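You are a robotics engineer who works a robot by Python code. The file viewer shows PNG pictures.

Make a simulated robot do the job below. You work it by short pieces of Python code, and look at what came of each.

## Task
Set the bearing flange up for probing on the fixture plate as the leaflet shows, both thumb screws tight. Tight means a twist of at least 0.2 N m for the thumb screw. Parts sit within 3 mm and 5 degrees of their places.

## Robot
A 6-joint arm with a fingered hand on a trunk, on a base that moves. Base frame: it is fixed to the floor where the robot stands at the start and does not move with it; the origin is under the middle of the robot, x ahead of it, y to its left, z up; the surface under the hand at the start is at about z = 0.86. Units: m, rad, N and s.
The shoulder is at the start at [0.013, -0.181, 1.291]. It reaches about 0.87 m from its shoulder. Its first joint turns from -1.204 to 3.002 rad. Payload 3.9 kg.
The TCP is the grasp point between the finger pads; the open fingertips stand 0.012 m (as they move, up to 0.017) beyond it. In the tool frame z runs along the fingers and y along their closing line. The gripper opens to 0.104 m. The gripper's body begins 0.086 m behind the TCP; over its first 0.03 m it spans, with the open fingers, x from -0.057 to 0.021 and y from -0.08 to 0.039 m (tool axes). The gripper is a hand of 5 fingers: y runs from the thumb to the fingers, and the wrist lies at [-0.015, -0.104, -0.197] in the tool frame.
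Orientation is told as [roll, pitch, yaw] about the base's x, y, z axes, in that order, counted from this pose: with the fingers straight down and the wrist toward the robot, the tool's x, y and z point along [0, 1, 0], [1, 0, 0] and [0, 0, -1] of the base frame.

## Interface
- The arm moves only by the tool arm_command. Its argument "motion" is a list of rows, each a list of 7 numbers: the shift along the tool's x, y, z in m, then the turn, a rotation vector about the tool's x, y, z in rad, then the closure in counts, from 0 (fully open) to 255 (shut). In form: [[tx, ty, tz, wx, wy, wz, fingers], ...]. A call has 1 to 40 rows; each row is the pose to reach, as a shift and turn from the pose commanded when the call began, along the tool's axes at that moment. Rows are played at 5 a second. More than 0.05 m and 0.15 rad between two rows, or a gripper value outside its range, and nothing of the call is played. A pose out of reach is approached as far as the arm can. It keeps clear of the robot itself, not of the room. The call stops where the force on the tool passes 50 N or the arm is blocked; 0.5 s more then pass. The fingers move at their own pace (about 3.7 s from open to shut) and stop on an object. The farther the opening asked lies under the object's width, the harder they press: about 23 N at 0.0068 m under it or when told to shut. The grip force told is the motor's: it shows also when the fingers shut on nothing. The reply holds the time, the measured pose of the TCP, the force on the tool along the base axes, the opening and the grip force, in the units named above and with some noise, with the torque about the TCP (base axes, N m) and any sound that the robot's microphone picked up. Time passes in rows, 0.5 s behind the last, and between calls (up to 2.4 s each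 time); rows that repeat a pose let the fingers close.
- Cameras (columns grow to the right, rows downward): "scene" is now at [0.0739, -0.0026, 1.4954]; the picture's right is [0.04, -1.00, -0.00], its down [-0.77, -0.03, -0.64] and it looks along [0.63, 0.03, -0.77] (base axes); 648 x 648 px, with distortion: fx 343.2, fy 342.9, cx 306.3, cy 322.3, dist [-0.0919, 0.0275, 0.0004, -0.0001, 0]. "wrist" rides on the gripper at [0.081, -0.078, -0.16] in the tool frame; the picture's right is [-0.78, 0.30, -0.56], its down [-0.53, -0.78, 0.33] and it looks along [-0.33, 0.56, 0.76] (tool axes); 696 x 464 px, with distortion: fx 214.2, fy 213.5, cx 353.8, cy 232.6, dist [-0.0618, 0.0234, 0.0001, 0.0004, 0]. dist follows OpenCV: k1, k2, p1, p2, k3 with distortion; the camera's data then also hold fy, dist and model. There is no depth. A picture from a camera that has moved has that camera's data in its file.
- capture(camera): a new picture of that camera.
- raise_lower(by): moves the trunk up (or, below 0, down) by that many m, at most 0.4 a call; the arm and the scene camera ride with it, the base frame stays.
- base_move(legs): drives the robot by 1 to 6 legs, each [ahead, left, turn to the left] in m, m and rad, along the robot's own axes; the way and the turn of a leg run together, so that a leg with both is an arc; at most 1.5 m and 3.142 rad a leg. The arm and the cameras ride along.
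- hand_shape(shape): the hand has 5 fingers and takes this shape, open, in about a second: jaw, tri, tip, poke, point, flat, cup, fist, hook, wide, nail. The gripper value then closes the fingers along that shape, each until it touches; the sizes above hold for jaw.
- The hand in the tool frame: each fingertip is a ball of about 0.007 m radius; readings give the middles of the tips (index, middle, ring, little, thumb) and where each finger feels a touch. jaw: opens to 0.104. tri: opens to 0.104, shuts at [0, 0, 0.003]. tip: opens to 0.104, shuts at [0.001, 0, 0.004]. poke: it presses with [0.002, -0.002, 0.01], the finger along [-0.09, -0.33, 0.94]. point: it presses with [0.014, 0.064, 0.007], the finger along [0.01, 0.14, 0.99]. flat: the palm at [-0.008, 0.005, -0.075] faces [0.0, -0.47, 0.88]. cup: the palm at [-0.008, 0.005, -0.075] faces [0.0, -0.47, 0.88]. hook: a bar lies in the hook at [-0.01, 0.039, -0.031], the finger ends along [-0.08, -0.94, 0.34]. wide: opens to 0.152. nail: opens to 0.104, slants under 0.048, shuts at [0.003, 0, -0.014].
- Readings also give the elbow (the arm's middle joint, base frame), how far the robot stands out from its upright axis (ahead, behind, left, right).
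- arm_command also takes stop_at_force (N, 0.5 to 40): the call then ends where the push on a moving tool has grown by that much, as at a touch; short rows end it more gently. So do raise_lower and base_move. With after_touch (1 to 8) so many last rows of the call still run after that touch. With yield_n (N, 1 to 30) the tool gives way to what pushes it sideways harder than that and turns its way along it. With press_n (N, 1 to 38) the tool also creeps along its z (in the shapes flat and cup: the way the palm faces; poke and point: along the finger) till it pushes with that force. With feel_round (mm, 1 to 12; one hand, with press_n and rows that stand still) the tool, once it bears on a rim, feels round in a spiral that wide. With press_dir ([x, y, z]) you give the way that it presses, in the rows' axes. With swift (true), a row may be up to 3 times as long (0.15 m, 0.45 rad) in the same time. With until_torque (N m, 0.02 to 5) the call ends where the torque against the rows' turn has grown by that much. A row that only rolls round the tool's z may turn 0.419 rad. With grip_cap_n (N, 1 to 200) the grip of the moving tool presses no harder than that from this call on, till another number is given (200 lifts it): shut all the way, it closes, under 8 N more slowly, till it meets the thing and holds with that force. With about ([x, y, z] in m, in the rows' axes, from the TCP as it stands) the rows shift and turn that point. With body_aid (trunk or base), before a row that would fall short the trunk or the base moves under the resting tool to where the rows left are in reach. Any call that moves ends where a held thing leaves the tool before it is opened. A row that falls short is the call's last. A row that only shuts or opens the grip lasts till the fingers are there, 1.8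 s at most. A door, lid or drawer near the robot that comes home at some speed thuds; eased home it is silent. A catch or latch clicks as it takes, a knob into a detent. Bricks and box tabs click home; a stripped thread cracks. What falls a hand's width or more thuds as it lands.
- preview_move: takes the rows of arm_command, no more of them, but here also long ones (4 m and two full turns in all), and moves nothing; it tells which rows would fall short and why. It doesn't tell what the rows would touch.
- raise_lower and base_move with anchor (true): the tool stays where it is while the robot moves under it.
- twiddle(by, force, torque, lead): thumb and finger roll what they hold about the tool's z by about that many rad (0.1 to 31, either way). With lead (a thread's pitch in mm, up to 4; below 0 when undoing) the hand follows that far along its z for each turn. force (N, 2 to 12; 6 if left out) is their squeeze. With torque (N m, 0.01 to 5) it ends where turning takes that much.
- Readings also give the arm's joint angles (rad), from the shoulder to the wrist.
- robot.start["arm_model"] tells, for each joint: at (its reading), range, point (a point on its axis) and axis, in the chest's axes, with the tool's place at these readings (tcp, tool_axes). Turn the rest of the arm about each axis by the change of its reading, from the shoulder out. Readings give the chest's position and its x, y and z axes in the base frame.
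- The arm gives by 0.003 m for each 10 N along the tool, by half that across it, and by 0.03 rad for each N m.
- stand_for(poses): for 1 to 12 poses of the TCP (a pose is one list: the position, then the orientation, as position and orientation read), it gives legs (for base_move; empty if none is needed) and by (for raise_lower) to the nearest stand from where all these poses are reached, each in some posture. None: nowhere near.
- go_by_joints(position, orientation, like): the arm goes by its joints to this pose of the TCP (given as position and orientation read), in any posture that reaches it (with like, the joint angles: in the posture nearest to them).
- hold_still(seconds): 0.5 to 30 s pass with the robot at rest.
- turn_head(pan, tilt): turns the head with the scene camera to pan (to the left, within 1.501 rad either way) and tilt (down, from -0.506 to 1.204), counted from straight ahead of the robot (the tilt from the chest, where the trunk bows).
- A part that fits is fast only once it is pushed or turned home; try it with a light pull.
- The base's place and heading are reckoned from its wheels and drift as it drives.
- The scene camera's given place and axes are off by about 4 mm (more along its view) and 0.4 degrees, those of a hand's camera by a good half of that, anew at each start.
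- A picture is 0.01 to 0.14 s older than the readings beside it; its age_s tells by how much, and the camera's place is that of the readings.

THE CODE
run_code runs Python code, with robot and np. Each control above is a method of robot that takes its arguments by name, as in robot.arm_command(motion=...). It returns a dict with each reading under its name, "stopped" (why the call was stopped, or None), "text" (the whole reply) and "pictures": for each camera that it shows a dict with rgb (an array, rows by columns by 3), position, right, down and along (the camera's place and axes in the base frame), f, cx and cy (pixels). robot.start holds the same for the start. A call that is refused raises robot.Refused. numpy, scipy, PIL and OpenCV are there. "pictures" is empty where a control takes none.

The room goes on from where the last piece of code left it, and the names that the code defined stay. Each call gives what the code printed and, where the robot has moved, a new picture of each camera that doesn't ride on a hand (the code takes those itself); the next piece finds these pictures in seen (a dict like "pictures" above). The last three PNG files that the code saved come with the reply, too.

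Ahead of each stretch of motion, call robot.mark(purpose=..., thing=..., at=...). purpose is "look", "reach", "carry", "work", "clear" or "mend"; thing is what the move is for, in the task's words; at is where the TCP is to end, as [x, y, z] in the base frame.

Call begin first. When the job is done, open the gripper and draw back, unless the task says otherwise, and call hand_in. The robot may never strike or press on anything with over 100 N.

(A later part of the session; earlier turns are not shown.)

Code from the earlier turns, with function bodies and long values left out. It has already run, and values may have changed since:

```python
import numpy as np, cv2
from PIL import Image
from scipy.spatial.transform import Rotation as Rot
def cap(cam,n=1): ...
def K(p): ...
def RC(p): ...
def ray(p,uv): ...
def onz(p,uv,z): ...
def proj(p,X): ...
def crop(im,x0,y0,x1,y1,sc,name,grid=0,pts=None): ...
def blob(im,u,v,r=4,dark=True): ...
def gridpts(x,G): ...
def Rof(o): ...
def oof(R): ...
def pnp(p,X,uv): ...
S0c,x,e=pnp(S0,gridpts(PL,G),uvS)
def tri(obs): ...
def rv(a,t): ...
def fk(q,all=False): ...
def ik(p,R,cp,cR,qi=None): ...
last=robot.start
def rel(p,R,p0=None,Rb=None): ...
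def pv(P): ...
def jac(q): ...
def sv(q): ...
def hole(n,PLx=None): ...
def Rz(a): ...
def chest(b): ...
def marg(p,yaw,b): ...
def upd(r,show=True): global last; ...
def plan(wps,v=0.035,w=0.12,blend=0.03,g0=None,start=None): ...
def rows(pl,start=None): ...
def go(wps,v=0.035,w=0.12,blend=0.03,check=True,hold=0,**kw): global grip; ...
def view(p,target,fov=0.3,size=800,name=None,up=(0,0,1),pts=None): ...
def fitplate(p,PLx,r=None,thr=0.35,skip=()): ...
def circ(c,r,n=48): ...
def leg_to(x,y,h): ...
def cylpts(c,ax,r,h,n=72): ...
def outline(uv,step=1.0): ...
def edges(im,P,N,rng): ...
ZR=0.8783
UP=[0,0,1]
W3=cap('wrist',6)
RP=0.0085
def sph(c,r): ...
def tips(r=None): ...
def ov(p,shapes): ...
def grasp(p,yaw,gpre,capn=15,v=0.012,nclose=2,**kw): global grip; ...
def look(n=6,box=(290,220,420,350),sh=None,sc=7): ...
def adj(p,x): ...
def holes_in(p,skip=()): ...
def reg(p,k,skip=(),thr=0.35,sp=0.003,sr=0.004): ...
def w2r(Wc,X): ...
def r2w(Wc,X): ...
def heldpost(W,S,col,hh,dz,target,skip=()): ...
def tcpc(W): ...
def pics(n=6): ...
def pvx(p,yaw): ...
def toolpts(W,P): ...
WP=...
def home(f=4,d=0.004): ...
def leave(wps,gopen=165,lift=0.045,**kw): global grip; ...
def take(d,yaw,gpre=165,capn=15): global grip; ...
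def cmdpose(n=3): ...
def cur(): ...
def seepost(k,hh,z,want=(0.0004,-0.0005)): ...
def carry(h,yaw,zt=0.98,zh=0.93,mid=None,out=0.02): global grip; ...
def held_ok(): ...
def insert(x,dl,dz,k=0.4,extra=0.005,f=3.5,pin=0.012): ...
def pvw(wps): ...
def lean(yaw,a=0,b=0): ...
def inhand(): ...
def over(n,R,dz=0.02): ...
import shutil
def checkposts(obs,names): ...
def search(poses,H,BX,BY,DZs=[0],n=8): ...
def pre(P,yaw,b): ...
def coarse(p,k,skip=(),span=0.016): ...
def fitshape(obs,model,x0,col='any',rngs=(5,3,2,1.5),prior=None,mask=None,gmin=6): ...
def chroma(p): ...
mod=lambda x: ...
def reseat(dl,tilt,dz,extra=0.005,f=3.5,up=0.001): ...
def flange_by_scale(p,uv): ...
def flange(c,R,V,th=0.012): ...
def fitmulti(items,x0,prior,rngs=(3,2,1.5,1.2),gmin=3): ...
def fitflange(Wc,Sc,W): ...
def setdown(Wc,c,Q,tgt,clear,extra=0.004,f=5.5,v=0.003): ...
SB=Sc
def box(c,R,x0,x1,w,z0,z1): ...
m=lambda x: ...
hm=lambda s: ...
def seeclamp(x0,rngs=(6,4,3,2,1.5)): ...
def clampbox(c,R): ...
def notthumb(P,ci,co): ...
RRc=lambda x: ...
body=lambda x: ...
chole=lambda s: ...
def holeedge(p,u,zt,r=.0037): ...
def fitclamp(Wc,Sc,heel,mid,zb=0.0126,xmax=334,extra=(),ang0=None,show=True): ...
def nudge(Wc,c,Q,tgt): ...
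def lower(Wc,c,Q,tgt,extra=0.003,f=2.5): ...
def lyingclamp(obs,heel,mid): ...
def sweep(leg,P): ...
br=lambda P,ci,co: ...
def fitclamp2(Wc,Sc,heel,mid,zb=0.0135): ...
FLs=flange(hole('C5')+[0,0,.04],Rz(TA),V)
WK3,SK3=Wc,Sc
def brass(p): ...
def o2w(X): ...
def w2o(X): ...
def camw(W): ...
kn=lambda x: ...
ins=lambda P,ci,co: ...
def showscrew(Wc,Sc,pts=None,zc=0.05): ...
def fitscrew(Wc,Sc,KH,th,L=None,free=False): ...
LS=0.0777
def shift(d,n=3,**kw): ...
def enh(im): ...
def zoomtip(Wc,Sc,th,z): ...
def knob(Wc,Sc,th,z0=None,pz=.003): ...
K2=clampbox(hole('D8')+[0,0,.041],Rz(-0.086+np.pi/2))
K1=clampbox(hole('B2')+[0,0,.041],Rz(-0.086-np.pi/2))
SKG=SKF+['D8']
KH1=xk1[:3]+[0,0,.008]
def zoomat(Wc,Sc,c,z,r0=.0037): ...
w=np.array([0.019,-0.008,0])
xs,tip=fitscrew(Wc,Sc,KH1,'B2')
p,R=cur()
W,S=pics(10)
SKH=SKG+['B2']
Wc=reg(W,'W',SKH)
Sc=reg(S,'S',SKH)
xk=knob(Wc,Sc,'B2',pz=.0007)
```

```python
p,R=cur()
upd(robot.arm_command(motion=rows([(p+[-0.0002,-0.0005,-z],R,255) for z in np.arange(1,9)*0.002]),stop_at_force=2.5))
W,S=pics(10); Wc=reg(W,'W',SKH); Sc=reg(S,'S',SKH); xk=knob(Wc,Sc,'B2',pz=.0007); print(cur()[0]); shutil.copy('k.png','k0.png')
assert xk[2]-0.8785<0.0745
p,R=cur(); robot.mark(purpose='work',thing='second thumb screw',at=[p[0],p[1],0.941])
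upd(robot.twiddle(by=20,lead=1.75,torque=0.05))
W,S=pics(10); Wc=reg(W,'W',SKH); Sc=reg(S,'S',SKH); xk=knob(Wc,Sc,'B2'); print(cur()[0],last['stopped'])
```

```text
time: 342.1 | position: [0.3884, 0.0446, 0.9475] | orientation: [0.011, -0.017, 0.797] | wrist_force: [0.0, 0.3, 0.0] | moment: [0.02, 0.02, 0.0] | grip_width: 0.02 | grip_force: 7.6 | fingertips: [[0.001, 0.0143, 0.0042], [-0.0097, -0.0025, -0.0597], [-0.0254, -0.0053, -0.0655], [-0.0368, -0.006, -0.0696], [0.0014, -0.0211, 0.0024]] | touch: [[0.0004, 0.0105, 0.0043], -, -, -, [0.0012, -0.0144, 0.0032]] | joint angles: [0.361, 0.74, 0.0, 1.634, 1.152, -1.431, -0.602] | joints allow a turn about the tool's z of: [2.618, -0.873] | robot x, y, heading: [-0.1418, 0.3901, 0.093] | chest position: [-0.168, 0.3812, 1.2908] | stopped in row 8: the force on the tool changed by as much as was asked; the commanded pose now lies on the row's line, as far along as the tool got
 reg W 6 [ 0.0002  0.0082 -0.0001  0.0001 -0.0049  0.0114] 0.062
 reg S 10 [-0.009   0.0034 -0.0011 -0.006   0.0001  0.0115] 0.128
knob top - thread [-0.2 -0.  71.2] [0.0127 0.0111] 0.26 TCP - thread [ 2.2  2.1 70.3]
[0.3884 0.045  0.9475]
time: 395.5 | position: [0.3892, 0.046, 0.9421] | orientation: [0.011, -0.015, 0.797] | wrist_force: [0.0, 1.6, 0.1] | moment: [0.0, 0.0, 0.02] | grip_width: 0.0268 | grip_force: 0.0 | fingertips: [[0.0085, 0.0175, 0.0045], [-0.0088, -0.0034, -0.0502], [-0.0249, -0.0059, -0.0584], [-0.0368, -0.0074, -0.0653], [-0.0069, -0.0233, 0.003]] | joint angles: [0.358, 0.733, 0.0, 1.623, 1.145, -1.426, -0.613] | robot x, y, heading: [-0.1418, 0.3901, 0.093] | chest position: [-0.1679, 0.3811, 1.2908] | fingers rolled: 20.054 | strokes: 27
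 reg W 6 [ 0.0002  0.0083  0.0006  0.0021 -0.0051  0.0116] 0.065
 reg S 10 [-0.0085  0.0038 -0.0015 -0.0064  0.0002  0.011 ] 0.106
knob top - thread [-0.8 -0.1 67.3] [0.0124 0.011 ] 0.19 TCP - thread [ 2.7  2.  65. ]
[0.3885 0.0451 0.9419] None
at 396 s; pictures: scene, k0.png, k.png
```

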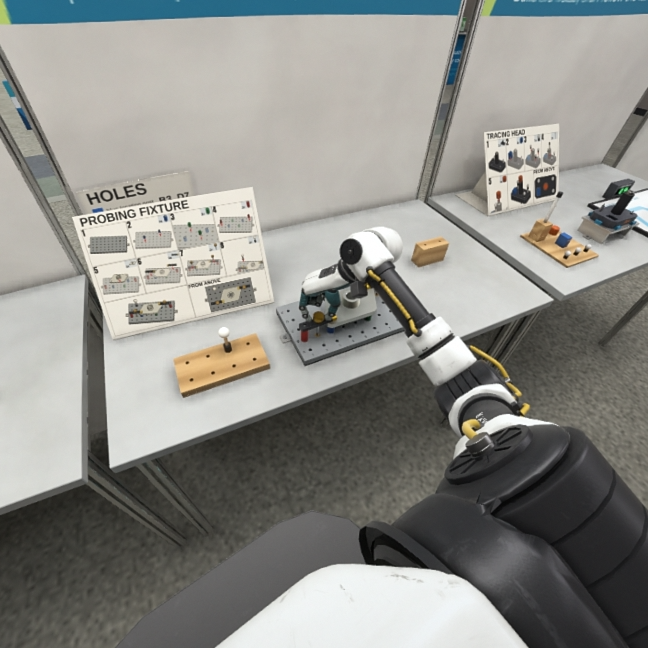

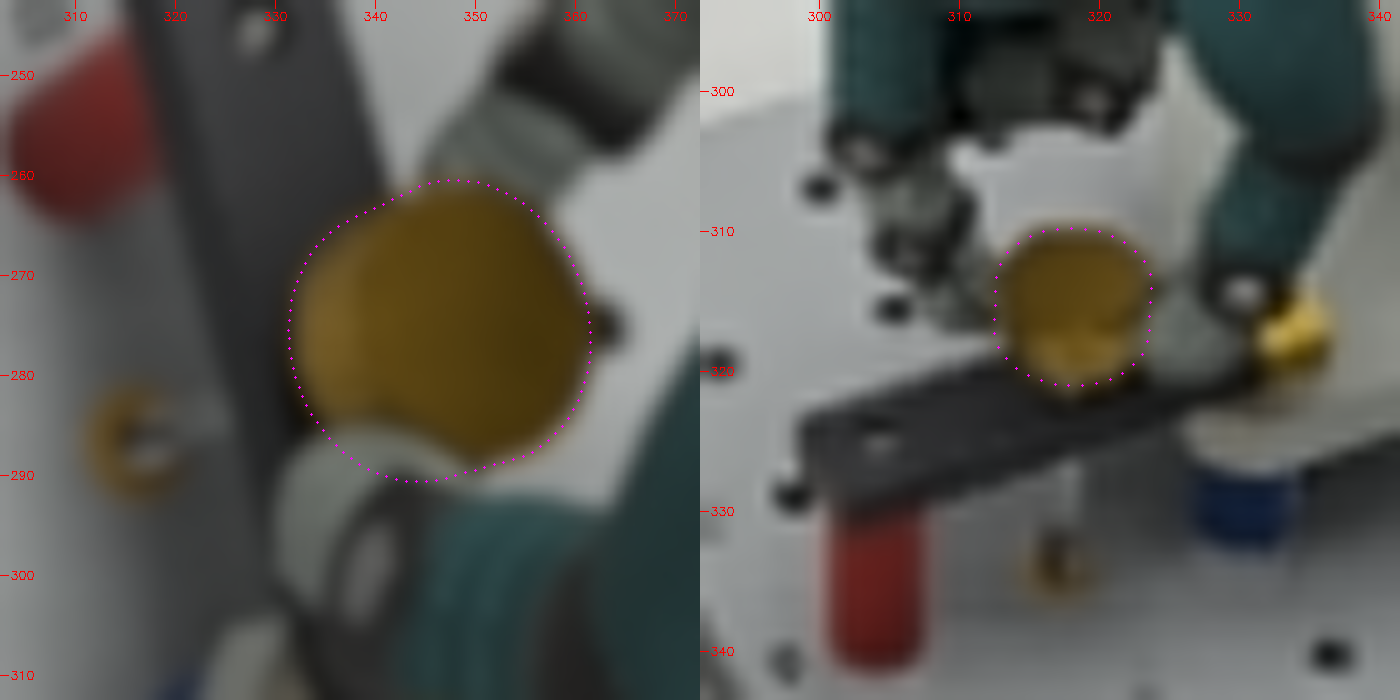

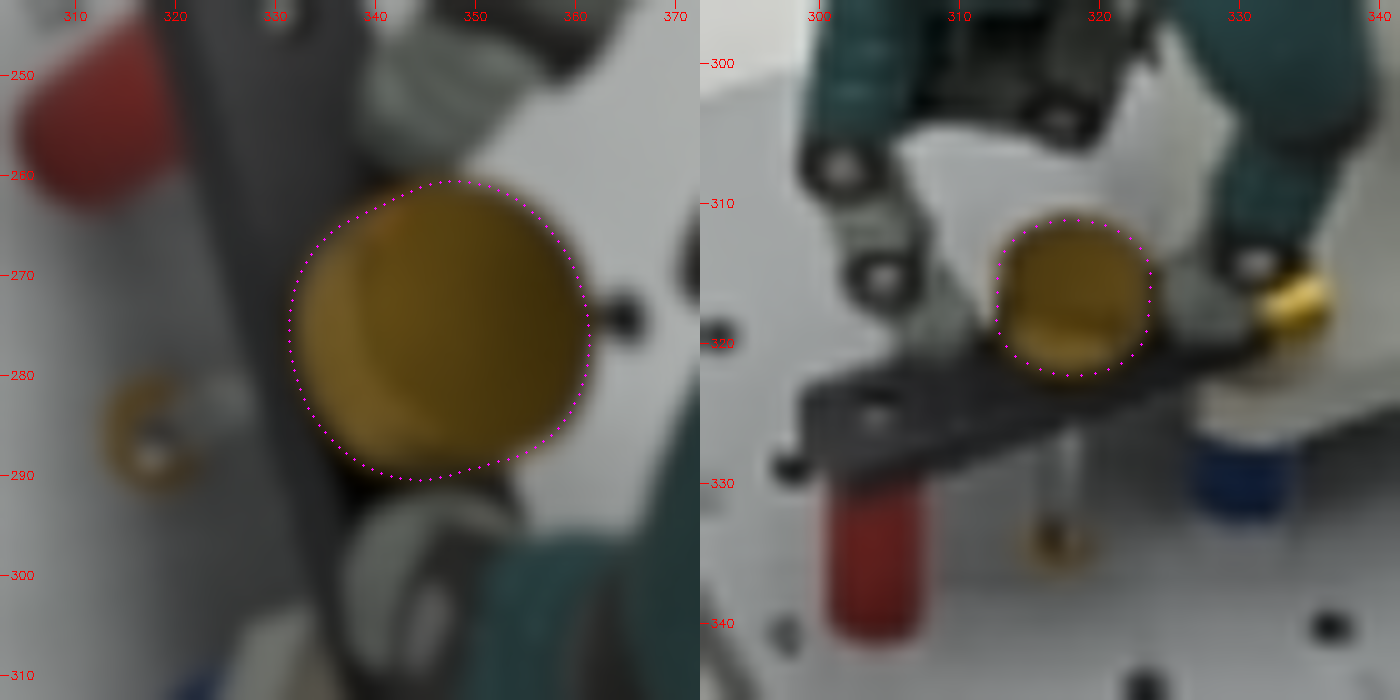

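```python
upd(robot.twiddle(by=14,lead=0.6,torque=0.05))
W,S=pics(10); Wc=reg(W,'W',SKH); Sc=reg(S,'S',SKH); xk=knob(Wc,Sc,'B2',z0=0.9435,pz=.001); print(cur()[0],last['stopped'])
pt,Rt=tcpc(W); print('knob in tool',(Rt.T@(w2r(Wc,xk[:3])-pt)*1000).round(1))
```

```text
time: 408.8 | position: [0.3884, 0.0461, 0.9414] | orientation: [0.011, -0.015, 0.797] | wrist_force: [-1.2, -0.2, 1.0] | mean force: [-0.39, -0.71, 0.04] | moment: [0.01, 0.02, -0.02] | grip_width: 0.0292 | grip_force: 0.1 | fingertips: [[0.0001, 0.0214, 0.0036], [-0.008, -0.0032, -0.0511], [-0.0255, -0.0058, -0.0596], [-0.037, -0.0072, -0.0671], [0.0, -0.0244, 0.0029]] | joint angles: [0.358, 0.731, 0.0, 1.623, 1.143, -1.424, -0.614] | robot x, y, heading: [-0.1419, 0.3901, 0.093] | chest position: [-0.1679, 0.381, 1.2908] | fingers rolled: 3.368 | strokes: 5 | stopped: the twist at the wrist rose to the torque asked for
 reg W 6 [ 0.0002  0.0081  0.0005  0.0024 -0.0051  0.0116] 0.073
 reg S 10 [-0.0088  0.0039 -0.002  -0.0068 -0.0003  0.0111] 0.119
knob top - thread [-0.6 -0.1 66.4] [0.0124 0.0108] 0.19 TCP - thread [ 2.5  2.2 64.4]
[0.3884 0.0452 0.9416] the twist at the wrist rose to the torque asked for
knob in tool [ 0.7 -3.7 -2.1]
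at 409 s; pictures: scene, k.png
```

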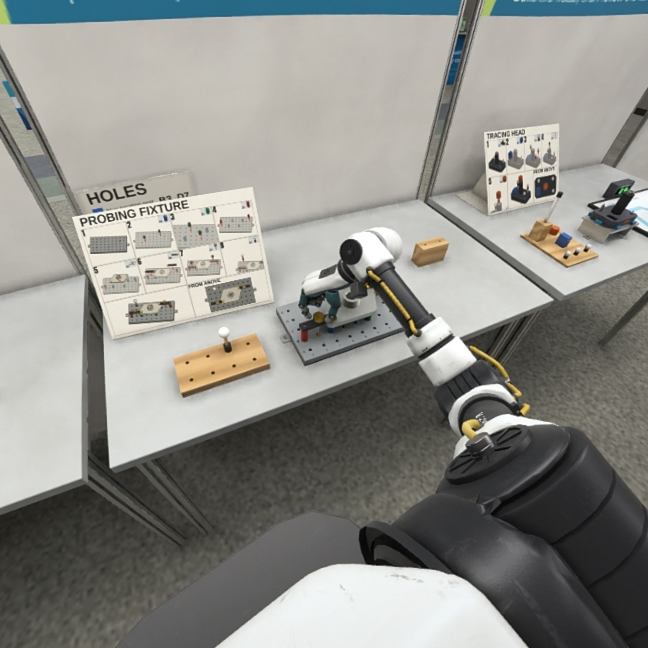

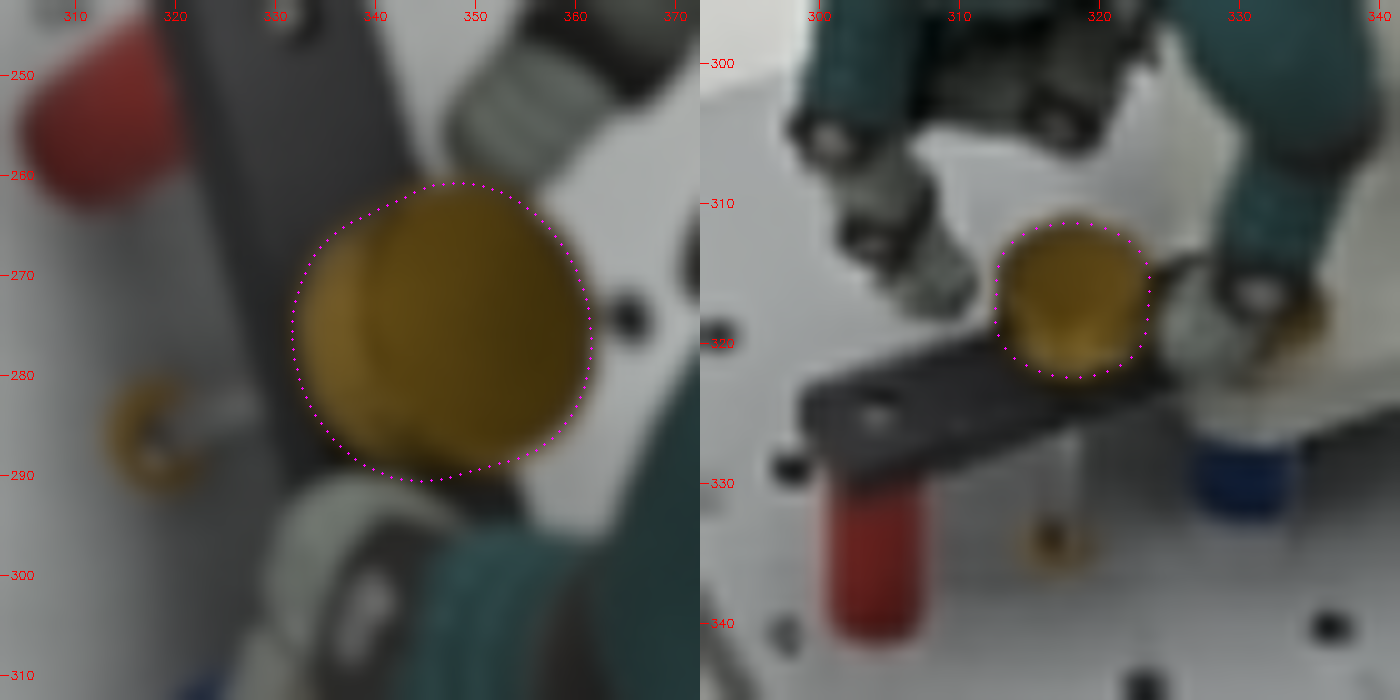

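```python
grip=185
p,R=cur(); P=p+R@[0.0003,-0.0013,0]; Q=Rof([0,0,0.8])
upd(robot.arm_command(motion=rows([(P,Q,185),(P,Q,255),(P,Q,255)]),grip_cap_n=200)); grip=255
assert np.linalg.norm(last['wrist_force'])<6 and last['grip_force']>18
rw=[[0,0,0,0,0,0.05*k,255] for k in range(1,31)]
assert robot.preview_move(motion=rw)['text'].startswith('every')
upd(robot.arm_command(motion=rw,until_torque=0.29,about=[0.0003,-0.0006,0]))
W,S=pics(10); crop(W['rgb'],290,225,400,325,7,'w.png',10);
```

```text
time: 410.6 | position: [0.3874, 0.0443, 0.9414] | orientation: [0.0, 0.0, 0.795] | wrist_force: [0.6, -2.5, -0.1] | mean force: [-0.35, -1.8, -0.11] | moment: [0.0, 0.0, -0.04] | grip_width: 0.0191 | grip_force: 23.0 | fingertips: [[0.0002, 0.0161, 0.0032], [-0.0089, -0.0023, -0.0548], [-0.0247, -0.007, -0.0622], [-0.0358, -0.0068, -0.0692], [0.0002, -0.0181, 0.0028]] | touch: [[0.0013, 0.012, 0.0039], -, -, -, [-0.0005, -0.0135, 0.0026]] | joint angles: [0.354, 0.728, 0.0, 1.635, 1.121, -1.433, -0.607] | joints allow a turn about the tool's z of: [2.618, -0.873] | robot x, y, heading: [-0.1418, 0.3901, 0.093] | chest position: [-0.1679, 0.3805, 1.2908]
time: 419.1 | position: [0.3869, 0.0439, 0.9412] | orientation: [-0.001, 0.004, -0.691] | wrist_force: [-1.5, -1.3, 0.6] | moment: [0.0, 0.01, 0.26] | grip_width: 0.0176 | grip_force: 23.1 | fingertips: [[0.0007, 0.0157, 0.0038], [-0.0083, -0.0022, -0.0584], [-0.0249, -0.0043, -0.0657], [-0.0363, -0.0055, -0.071], [-0.0021, -0.0177, 0.0029]] | touch: [[0.0002, 0.0111, 0.0033], -, -, -, [-0.0013, -0.0139, 0.0028]] | joint angles: [0.326, 0.291, 0.0, 1.756, -0.154, -1.597, 0.716] | joints allow a turn about the tool's z of: [1.047, -2.269] | robot x, y, heading: [-0.1418, 0.3901, 0.093] | chest position: [-0.1687, 0.382, 1.2913]
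at 419 s; pictures: scene, w.png
```

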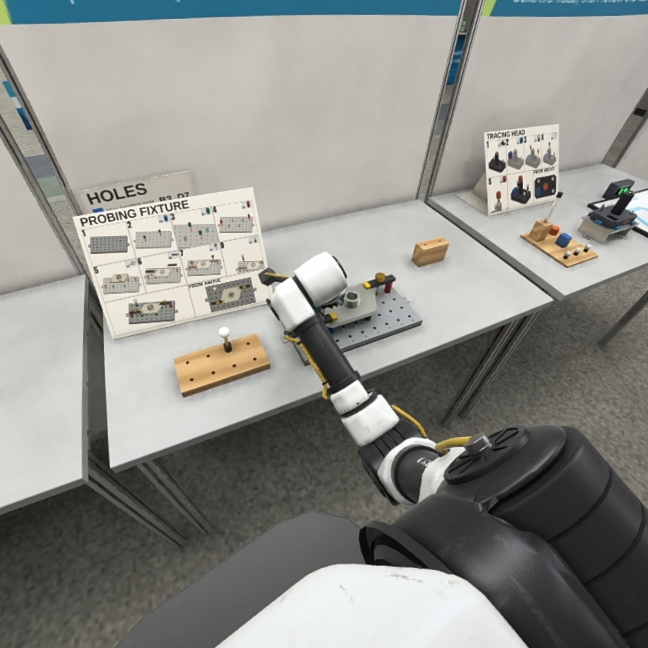

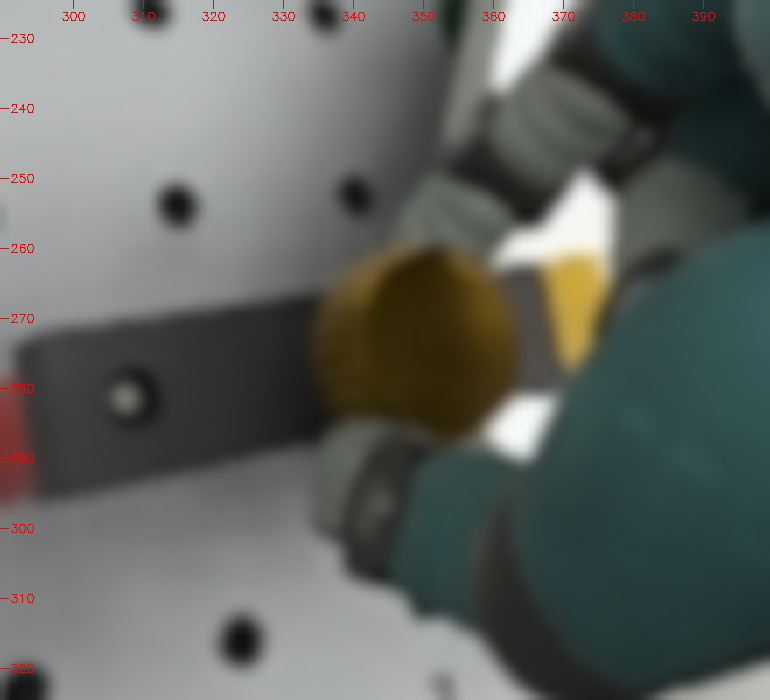

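```python
upd(robot.arm_command(motion=[[0,0,0,0,0,0.04*k,255] for k in range(1,7)],until_torque=0.045))
# size of the ball post, from earlier pictures
W3c=adj(W3,np.array([-0.0003,0.009,0,0,0,0]))
x,e,D=fitshape([S0c,SB,SK3,Sc],lambda x:[cylpts([x[0],x[1],ZR],UP,x[2],x[3])],[.4457,.2599,RP,.02],'black',rngs=(3,2,1.5),prior=[.003,.003,.001,.003]); print(x,e); xb=x
sh=[cylpts([x[0],x[1],ZR],UP,x[2],x[3]),sph([x[0],x[1],.9403],.0115)]
a=crop(W3['rgb'],365,320,445,390,7,'w.png',10,ov(W3c,sh)); u,v=proj(Sc,[x[0],x[1],.91])[0].astype(int); b=crop(Sc['rgb'],u-20,v-17,u+20,v+18,14,'w.png',10,ov(Sc,sh)); Image.fromarray(np.hstack([a,b])).save('w.png')
```

```text
time: 420.9 | position: [0.3863, 0.0441, 0.9416] | orientation: [0.002, 0.002, -0.861] | wrist_force: [-1.8, -0.9, -0.4] | moment: [-0.05, -0.05, 0.21] | grip_width: 0.0188 | grip_force: 22.8 | fingertips: [[0.0024, 0.0158, 0.0042], [-0.0083, -0.0022, -0.0584], [-0.0249, -0.0043, -0.0657], [-0.0363, -0.0055, -0.071], [-0.0005, -0.0182, 0.0029]] | touch: [[0.0009, 0.0122, 0.0037], -, -, -, [-0.0001, -0.0132, 0.0035]] | joint angles: [0.361, 0.243, 0.0, 1.705, -0.271, -1.646, 0.838] | joints allow a turn about the tool's z of: [0.873, -2.443] | robot x, y, heading: [-0.1419, 0.3901, 0.093] | chest position: [-0.1687, 0.3817, 1.2898] | stopped in row 5: the torque grew by the amount asked; the commanded pose is now the measured one
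[0.4456 0.2598 0.0085 0.0204] 0.07603252267656302
at 421 s; pictures: scene, w.png
```

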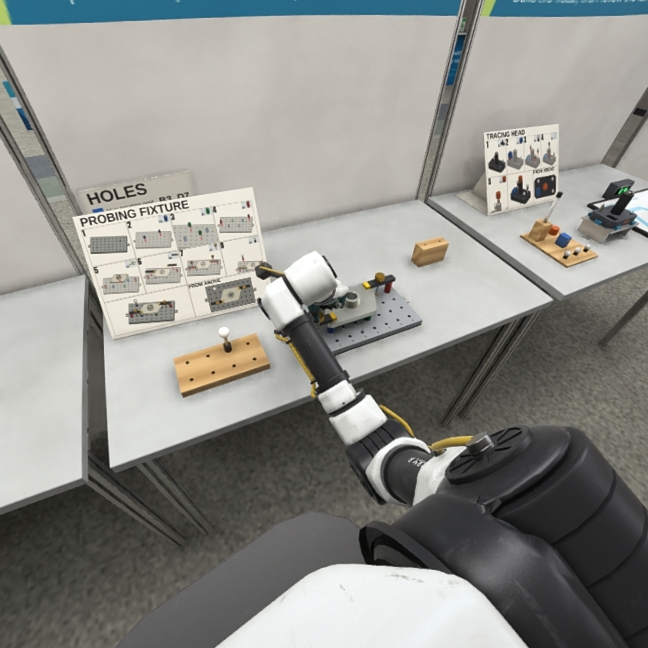

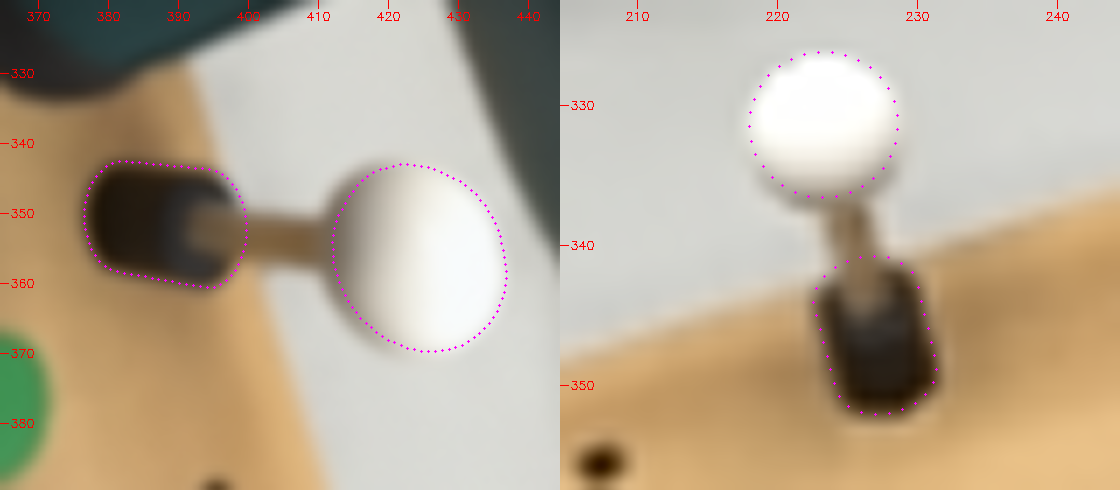

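```python
upd(robot.arm_command(motion=[[0,0,0,0,0,0.04*k,255] for k in range(1,9)],until_torque=0.13))
```

```text
time: 422.5 | position: [0.387, 0.0437, 0.9414] | orientation: [0.003, 0.006, -0.956] | wrist_force: [-2.0, -0.8, 0.6] | moment: [-0.02, 0.0, 0.27] | grip_width: 0.0177 | grip_force: 22.8 | fingertips: [[0.0, 0.0157, 0.0033], [-0.0083, -0.0022, -0.0584], [-0.0249, -0.0043, -0.0657], [-0.0363, -0.0055, -0.071], [-0.0005, -0.0182, 0.0029]] | touch: [[-0.0004, 0.0116, 0.0046], -, -, -, [0.0003, -0.0139, 0.0029]] | joint angles: [0.386, 0.218, 0.0, 1.667, -0.33, -1.676, 0.908] | joints allow a turn about the tool's z of: [0.873, -2.618] | robot x, y, heading: [-0.1419, 0.3901, 0.093] | chest position: [-0.1661, 0.3822, 1.291] | stopped in row 4: the torque grew by the amount asked; the commanded pose is now the measured one
at 423 s; pictures: scene
```

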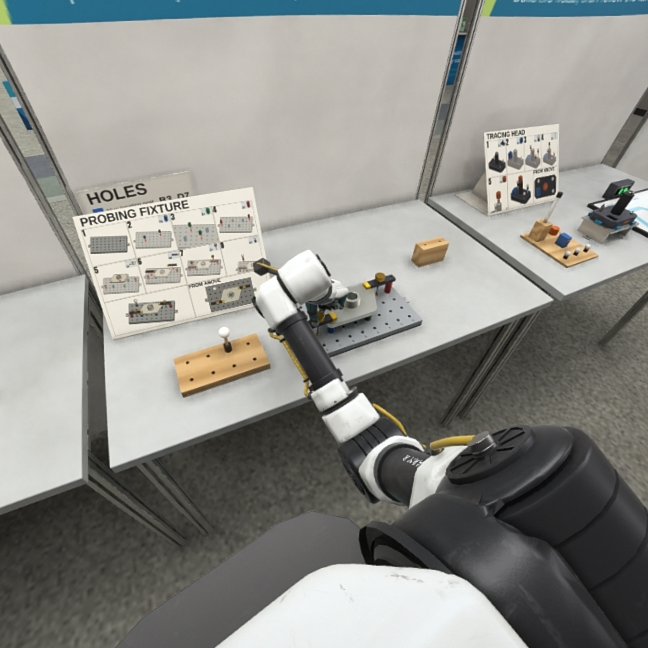

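```python
OFF=np.array([-0.0005,-0.0088,0]); YW=0.0115
def w2o(X): return hole('B2')+OFF+Rz(-YW)@(np.array(X)-hole('B2'))
g=w2o([xb[0],xb[1],0.894]); print(g); OFFR=g[:2]-WP['ball']
robot.mark(purpose='reach',thing='reference ball',at=list(g))
leave([([g[0],g[1],0.985],0.35,150)],gopen=150,lift=0.042,blend=0.018,w=0.13)
upd(robot.hand_shape(shape='tri')); grip=0
def seeball(z):
    W,S=pics(); xy=np.array(WP['ball'])+OFFR
    p,R=cur(); pa=(tcpc(W)[0]+last['position'])*0.4+0.2*p; W=adj(W,np.r_[pa-tcpc(W)[0],0,0,0])
    m=lambda x:[cylpts([x[0],x[1],ZR-0.0004],UP,RP,.0204)]
    x,e,D=fitshape([W],m,xy,'black',rngs=(4,3,2,1.5),prior=[.005,.005])
    d=np.r_[x,z]-p-R@[0.0006,-0.0008,0]; print('ball foot',x,'expected',xy,round(e,2),len(D[0][2]),'lag',pa-p,'shift',d)
    crop(W['rgb'],280,220,410,350,5,'w.png',10,ov(W,m(x)+[sph([x[0],x[1],.939],.012)])); return d,W,S
d,W7,S7=seeball(0.894)
```

```text
[0.4475 0.2503 0.894 ]
time: 426.7 | position: [0.4472, 0.2517, 0.9855] | orientation: [0.002, 0.003, 0.349] | wrist_force: [-0.3, -0.9, 0.5] | moment: [0.01, 0.01, 0.02] | grip_width: 0.0428 | grip_force: 0.1 | fingertips: [[0.0001, 0.0285, 0.0044], [-0.0081, -0.0033, -0.0479], [-0.0247, -0.0067, -0.0563], [-0.0374, -0.0084, -0.0619], [-0.0001, -0.03, 0.0025]] | joint angles: [0.574, -0.038, 0.0, 1.679, 0.115, -1.613, -0.206] | joints allow a turn about the tool's z of: [0.698, -1.396] | robot x, y, heading: [-0.1418, 0.3901, 0.093] | chest position: [-0.1659, 0.3814, 1.2903]
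time: 427.6 | position: [0.4471, 0.2515, 0.9854] | orientation: [0.0, 0.003, 0.347] | wrist_force: [-0.7, 0.8, 0.2] | moment: [-0.02, -0.02, 0.02] | grip_width: 0.0962 | grip_force: 0.0 | fingertips: [[0.0085, 0.0579, 0.003], [-0.0092, 0.0557, 0.0051], [-0.0247, -0.0067, -0.0563], [-0.0374, -0.0084, -0.0619], [-0.0006, -0.0591, 0.0016]] | joint angles: [0.574, -0.038, 0.0, 1.679, 0.115, -1.613, -0.204] | robot x, y, heading: [-0.1418, 0.3901, 0.093] | chest position: [-0.1659, 0.3813, 1.2903]
ball foot [0.4451 0.2502] expected [0.4475 0.2503] 0.08 45 lag [ 0.0004  0.0003 -0.0001] shift [-0.0013 -0.0004 -0.0912]
at 428 s; pictures: scene, w.png
```

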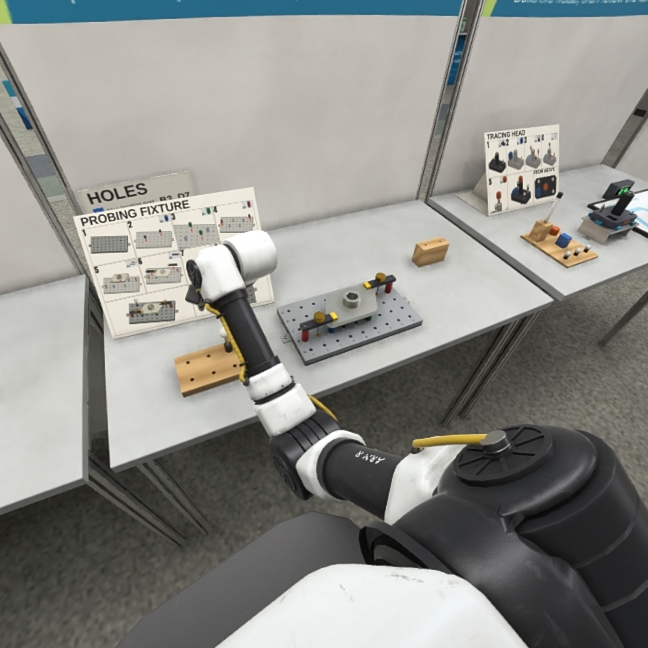

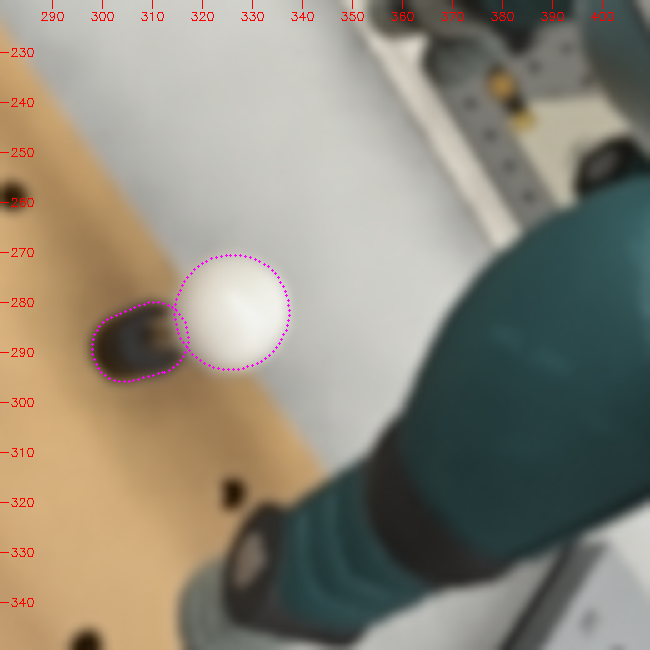

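```python
print(cur(), grip)
d,W7,S7=seeball(0.894)
print(d)
```

```text
(array([0.4473, 0.2503, 0.9852]), array([[-0.3434,  0.9392, -0.0007],
       [ 0.9392,  0.3434,  0.0006],
       [ 0.0008, -0.0005, -1.    ]])) 0
ball foot [0.4451 0.2502] expected [0.4475 0.2503] 0.08 44 lag [ 0.0004  0.0003 -0.0001] shift [-0.0013 -0.0004 -0.0912]
[-0.0013 -0.0004 -0.0912]
at 428 s; pictures: w.png
```

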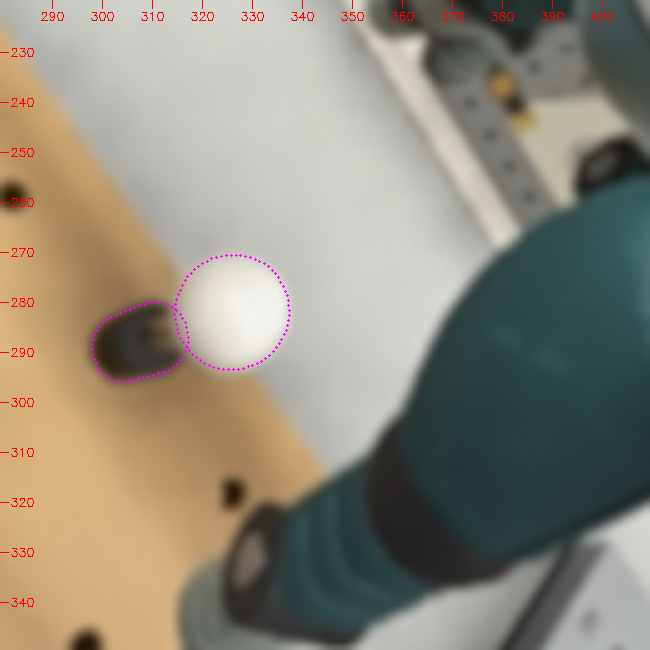

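```python
robot.mark(purpose='reach',thing='reference ball',at=[0.446,0.250,0.894])
p,R=cur()
r=go([(p+[d[0],d[1],-0.045],0.35,100),([p[0]+d[0],p[1]+d[1],0.912],0.35,140)],v=0.012,blend=0.005)
print(r['text'])
d,W7,S7=seeball(0.894)
Image.fromarray(W7['rgb']).resize((1392,928)).save('a.png')
```

```text
time: 430.0 | position: [0.4456, 0.2508, 0.9118] | orientation: [0.0, 0.005, 0.347] | wrist_force: [-0.4, -0.3, -0.7] | moment: [0.0, -0.01, -0.01] | grip_width: 0.044 | grip_force: 0.1 | fingertips: [[0.0077, 0.0283, 0.0043], [-0.009, 0.028, 0.0031], [-0.0247, -0.0067, -0.0563], [-0.036, -0.0085, -0.0617], [-0.0002, -0.0287, 0.003]] | joint angles: [0.473, -0.035, 0.0, 1.581, 0.119, -1.417, -0.23] | joints allow a turn about the tool's z of: [0.524, -1.571] | robot x, y, heading: [-0.1418, 0.3901, 0.093] | chest position: [-0.1661, 0.3813, 1.2903]
time: 430.0
position: [0.4456, 0.2508, 0.9118]
orientation: [0.0, 0.005, 0.347]
wrist_force: [-0.4, -0.3, -0.7]
moment: [0.0, -0.01, -0.01]
grip_width: 0.044
grip_force: 0.1
shape: tri
fingertips: [[0.0077, 0.0283, 0.0043], [-0.009, 0.028, 0.0031], [-0.0247, -0.0067, -0.0563], [-0.036, -0.0085, -0.0617], [-0.0002, -0.0287, 0.003]]
joint angles: [0.473, -0.035, 0.0, 1.581, 0.119, -1.417, -0.23]
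elbow: [0.059, 0.2356, 1.0077]
joints allow a turn about the tool's z of: [0.524, -1.571]
trunk travel left (down, up): [-0.394, 0.063]
robot x, y, heading: [-0.1418, 0.3901, 0.093]
stands out: [0.639, 0.326, 0.284, 0.284]
chest position: [-0.1661, 0.3813, 1.2903]
chest axes: [[0.9957, 0.0918, -0.013], [-0.0917, 0.9958, 0.0019], [0.0131, -0.0007, 0.9999]]
head pan, tilt: [-0.602, 0.799]
ball foot [0.4458 0.2494] expected [0.4475 0.2503] 0.14 62 lag [ 0.0002  0.0006 -0.0002] shift [ 0.0006 -0.0007 -0.0179]
Traceback (most recent call last):
  File "code107", line 6, in <module>
    Image.fromarray(W7['rgb']).resize((1392,928)).save('a.png')
    ~~~~~~~~~~~~~~~^^^^^^^^^^^
TypeError: Cannot handle this data type: (1, 1, 3), <f4
at 430 s; pictures: scene, w.png
```

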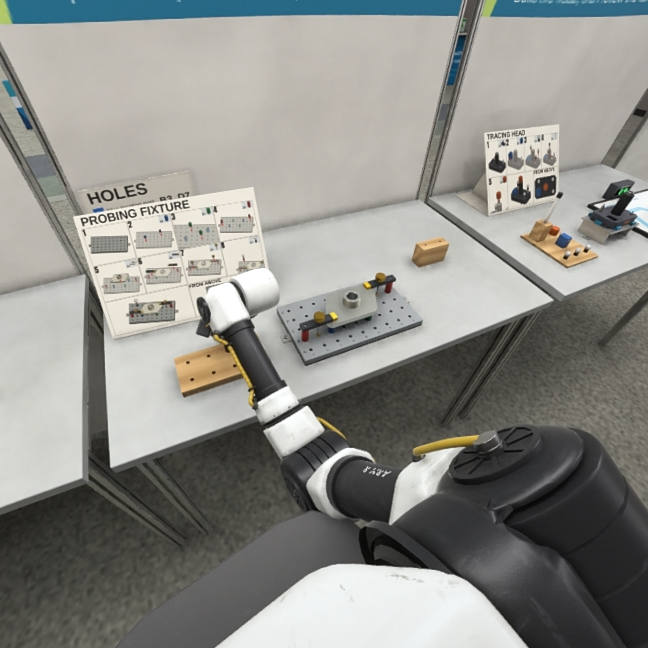

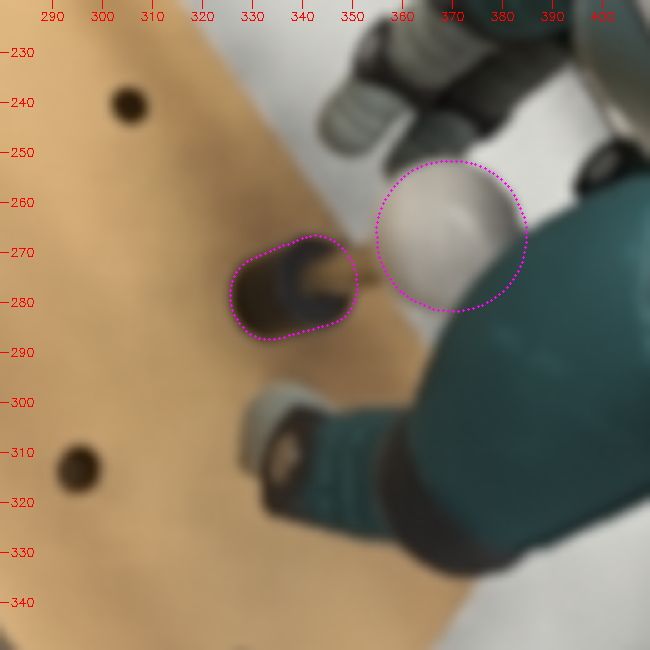

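```python
zg=take(d,0.35,gpre=150,capn=15)
DZ=(zg+cur()[0][2])/2-0.8783; print(zg,DZ)
W,S=pics()
crop(W['rgb'],290,210,420,340,5,'w.png',10)
print(inhand())
```

```text
time: 433.8 | position: [0.4468, 0.2496, 0.8939] | orientation: [0.0, 0.005, 0.347] | wrist_force: [-1.4, -0.9, 0.5] | mean force: [-0.88, -0.56, 0.28] | moment: [-0.04, 0.02, -0.03] | grip_width: 0.0115 | grip_force: 11.1 | fingertips: [[0.0088, 0.011, 0.0035], [-0.0104, 0.0088, 0.0037], [-0.025, -0.0075, -0.0617], [-0.0362, -0.0077, -0.0675], [-0.0001, -0.0141, 0.0025]] | touch: [[0.0067, 0.0073, 0.0039], [-0.0056, 0.007, 0.0028], -, -, [0.0009, -0.0083, 0.0031]] | joint angles: [0.459, -0.031, 0.0, 1.541, 0.124, -1.363, -0.237] | joints allow a turn about the tool's z of: [0.698, -1.571] | robot x, y, heading: [-0.1418, 0.3901, 0.093] | chest position: [-0.1663, 0.3811, 1.2903]
0.8932642301994909 0.015379086349037618
[ 0.0004 -0.001   0.    ]
at 434 s; pictures: scene, w.png
```

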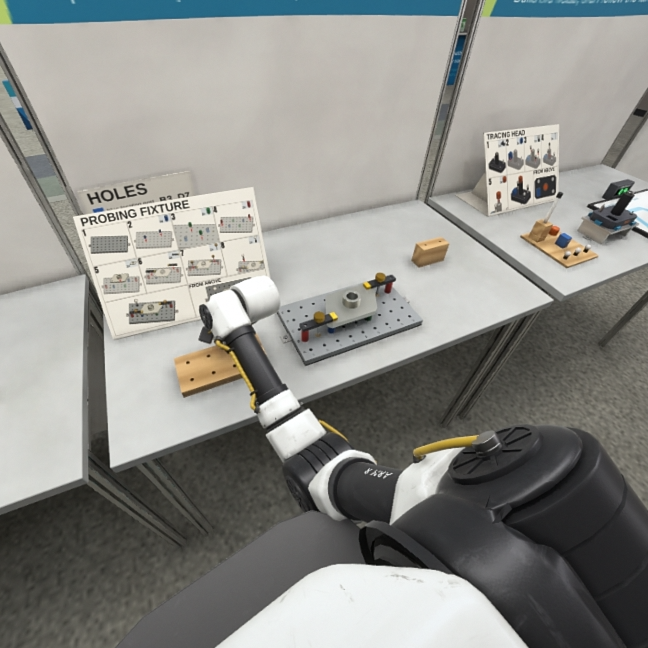

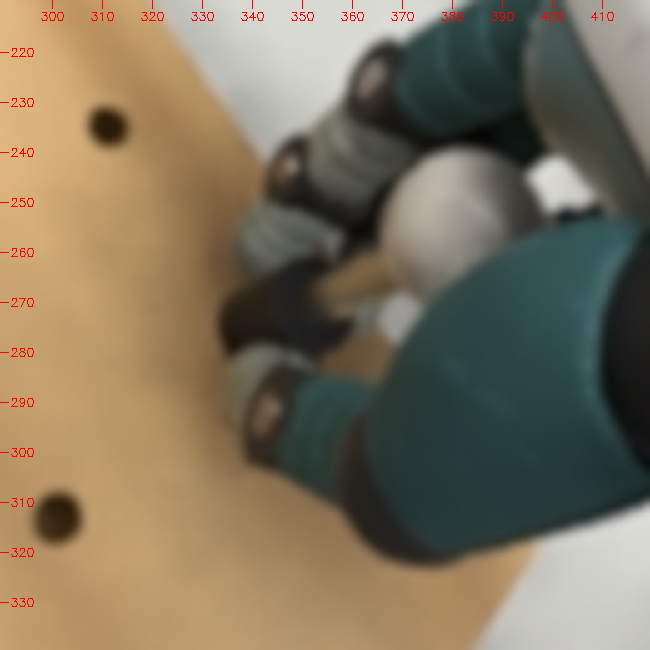

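```python
h=over('E2',0.2); print(h, hole('E2'), hole('B2'), hole('B1'))
Rt=Rof([0,0,0.2]); pt=np.r_[h[:2],0.8785+DZ]
for nm,sh in (('FL',FLs),('K1',K1),('K2',K2)):
    for s in sh:
        q=(np.array(s).reshape(-1,3)+OFF-pt)@Rt
        print(nm,q.min(0).round(3),q.max(0).round(3))
print('knob',(hole('B2')+OFF+[0,0,0.945-0.8785]-pt)@Rt)
print('leaflet',(np.array([0.567,0.085,0.86])-pt)@Rt)
print((np.array(FLs[0]).reshape(-1,3)+OFF-pt)@Rt if len(np.array(FLs[0]).reshape(-1,3))<20 else '')
```

```text
[0.4928 0.0351 0.8785] [0.4923 0.0441 0.8785] [0.3876 0.0531 0.8785] [0.3907 0.088  0.8785]
FL [-0.105 -0.157 -0.025] [-0.105 -0.157 -0.025]
FL [-0.117 -0.154 -0.025] [-0.117 -0.154 -0.025]
FL [-0.169 -0.094 -0.025] [-0.169 -0.094 -0.025]
FL [-0.173 -0.08  -0.025] [-0.173 -0.08  -0.025]
FL [-0.167 -0.07  -0.025] [-0.167 -0.07  -0.025]
FL [-0.056 -0.038 -0.025] [-0.056 -0.038 -0.025]
FL [-0.044 -0.041 -0.025] [-0.044 -0.041 -0.025]
FL [ 0.008 -0.102 -0.025] [ 0.008 -0.102 -0.025]
FL [ 0.012 -0.116 -0.025] [ 0.012 -0.116 -0.025]
FL [ 0.006 -0.125 -0.025] [ 0.006 -0.125 -0.025]
FL [-0.105 -0.157 -0.013] [-0.105 -0.157 -0.013]
FL [-0.117 -0.154 -0.013] [-0.117 -0.154 -0.013]
FL [-0.169 -0.094 -0.013] [-0.169 -0.094 -0.013]
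FL [-0.173 -0.08  -0.013] [-0.173 -0.08  -0.013]
FL [-0.167 -0.07  -0.013] [-0.167 -0.07  -0.013]
FL [-0.056 -0.038 -0.013] [-0.056 -0.038 -0.013]
FL [-0.044 -0.041 -0.013] [-0.044 -0.041 -0.013]
FL [ 0.008 -0.102 -0.013] [ 0.008 -0.102 -0.013]
FL [ 0.012 -0.116 -0.013] [ 0.012 -0.116 -0.013]
FL [ 0.006 -0.125 -0.013] [ 0.006 -0.125 -0.013]
K1 [ 0.076 -0.099 -0.026] [ 0.076 -0.099 -0.026]
K1 [ 0.076 -0.099 -0.034] [ 0.076 -0.099 -0.034]
K1 [ 0.07  -0.079 -0.026] [ 0.07  -0.079 -0.026]
K1 [ 0.07  -0.079 -0.034] [ 0.07  -0.079 -0.034]
K1 [-0.01  -0.124 -0.026] [-0.01  -0.124 -0.026]
K1 [-0.01  -0.124 -0.034] [-0.01  -0.124 -0.034]
K1 [-0.016 -0.105 -0.026] [-0.016 -0.105 -0.026]
K1 [-0.016 -0.105 -0.034] [-0.016 -0.105 -0.034]
K2 [-0.237 -0.097 -0.026] [-0.237 -0.097 -0.026]
K2 [-0.237 -0.097 -0.034] [-0.237 -0.097 -0.034]
K2 [-0.232 -0.116 -0.026] [-0.232 -0.116 -0.026]
K2 [-0.232 -0.116 -0.034] [-0.232 -0.116 -0.034]
K2 [-0.151 -0.072 -0.026] [-0.151 -0.072 -0.026]
K2 [-0.151 -0.072 -0.034] [-0.151 -0.072 -0.034]
K2 [-0.145 -0.091 -0.026] [-0.145 -0.091 -0.026]
K2 [-0.145 -0.091 -0.034] [-0.145 -0.091 -0.034]
knob [ 0.03   -0.1017 -0.0511]
leaflet [0.0342 0.0826 0.0339]
[[-0.1048 -0.1573 -0.0246]]
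at 434 s; pictures: none, as the robot has not moved
```

```python
held_ok()
robot.mark(purpose='carry',thing='reference ball',at=[float(h[0]),float(h[1]),float(0.8785+DZ)])
r=carry(h,0.2,zt=0.958,zh=0.8785+DZ+0.017)
W,S=pics()
x,dl,Wc,Sc=heldpost(W,S,'black',.0204,DZ,'E2',skip=SKH)
print(dl)
Image.fromarray(np.clip(W['rgb'],0,255).astype(np.uint8)).resize((1392,928)).save('a.png')
```

```text
time: 437.7 | position: [0.4938, 0.0352, 0.9092] | orientation: [0.001, -0.003, 0.202] | wrist_force: [0.0, 0.0, -0.7] | moment: [0.03, 0.01, 0.01] | grip_width: 0.0093 | grip_force: 10.5 | fingertips: [[0.0088, 0.012, 0.0041], [-0.009, 0.0096, 0.0031], [-0.0247, -0.0043, -0.0651], [-0.0371, -0.0051, -0.0704], [-0.0001, -0.0141, 0.0028]] | touch: [[0.0069, 0.0082, 0.0036], [-0.0049, 0.0076, 0.005], -, -, [0.0013, -0.0079, 0.0031]] | joint angles: [0.614, 0.424, 0.0, 1.232, 0.522, -1.232, -0.258] | joints allow a turn about the tool's z of: [1.92, -0.698] | robot x, y, heading: [-0.1418, 0.3901, 0.093] | chest position: [-0.1667, 0.3799, 1.2907]
 reg W 8 [ 0.0007  0.0104 -0.     -0.0003 -0.0024  0.0088] 0.11
 reg S 13 [-0.0076  0.0041 -0.0013 -0.0059  0.0007  0.0095] 0.107
post [ 0.4947  0.0484  0.8952  0.0253 -0.0005] err 0.15 [42, 9]
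pin-hole mm [2.3 4.3] foot over plate 16.7 in tool [ 2.  -1.1 15.4]
[-0.0023 -0.0043 -0.0167]
at 438 s; pictures: scene, w.png, a.png
```

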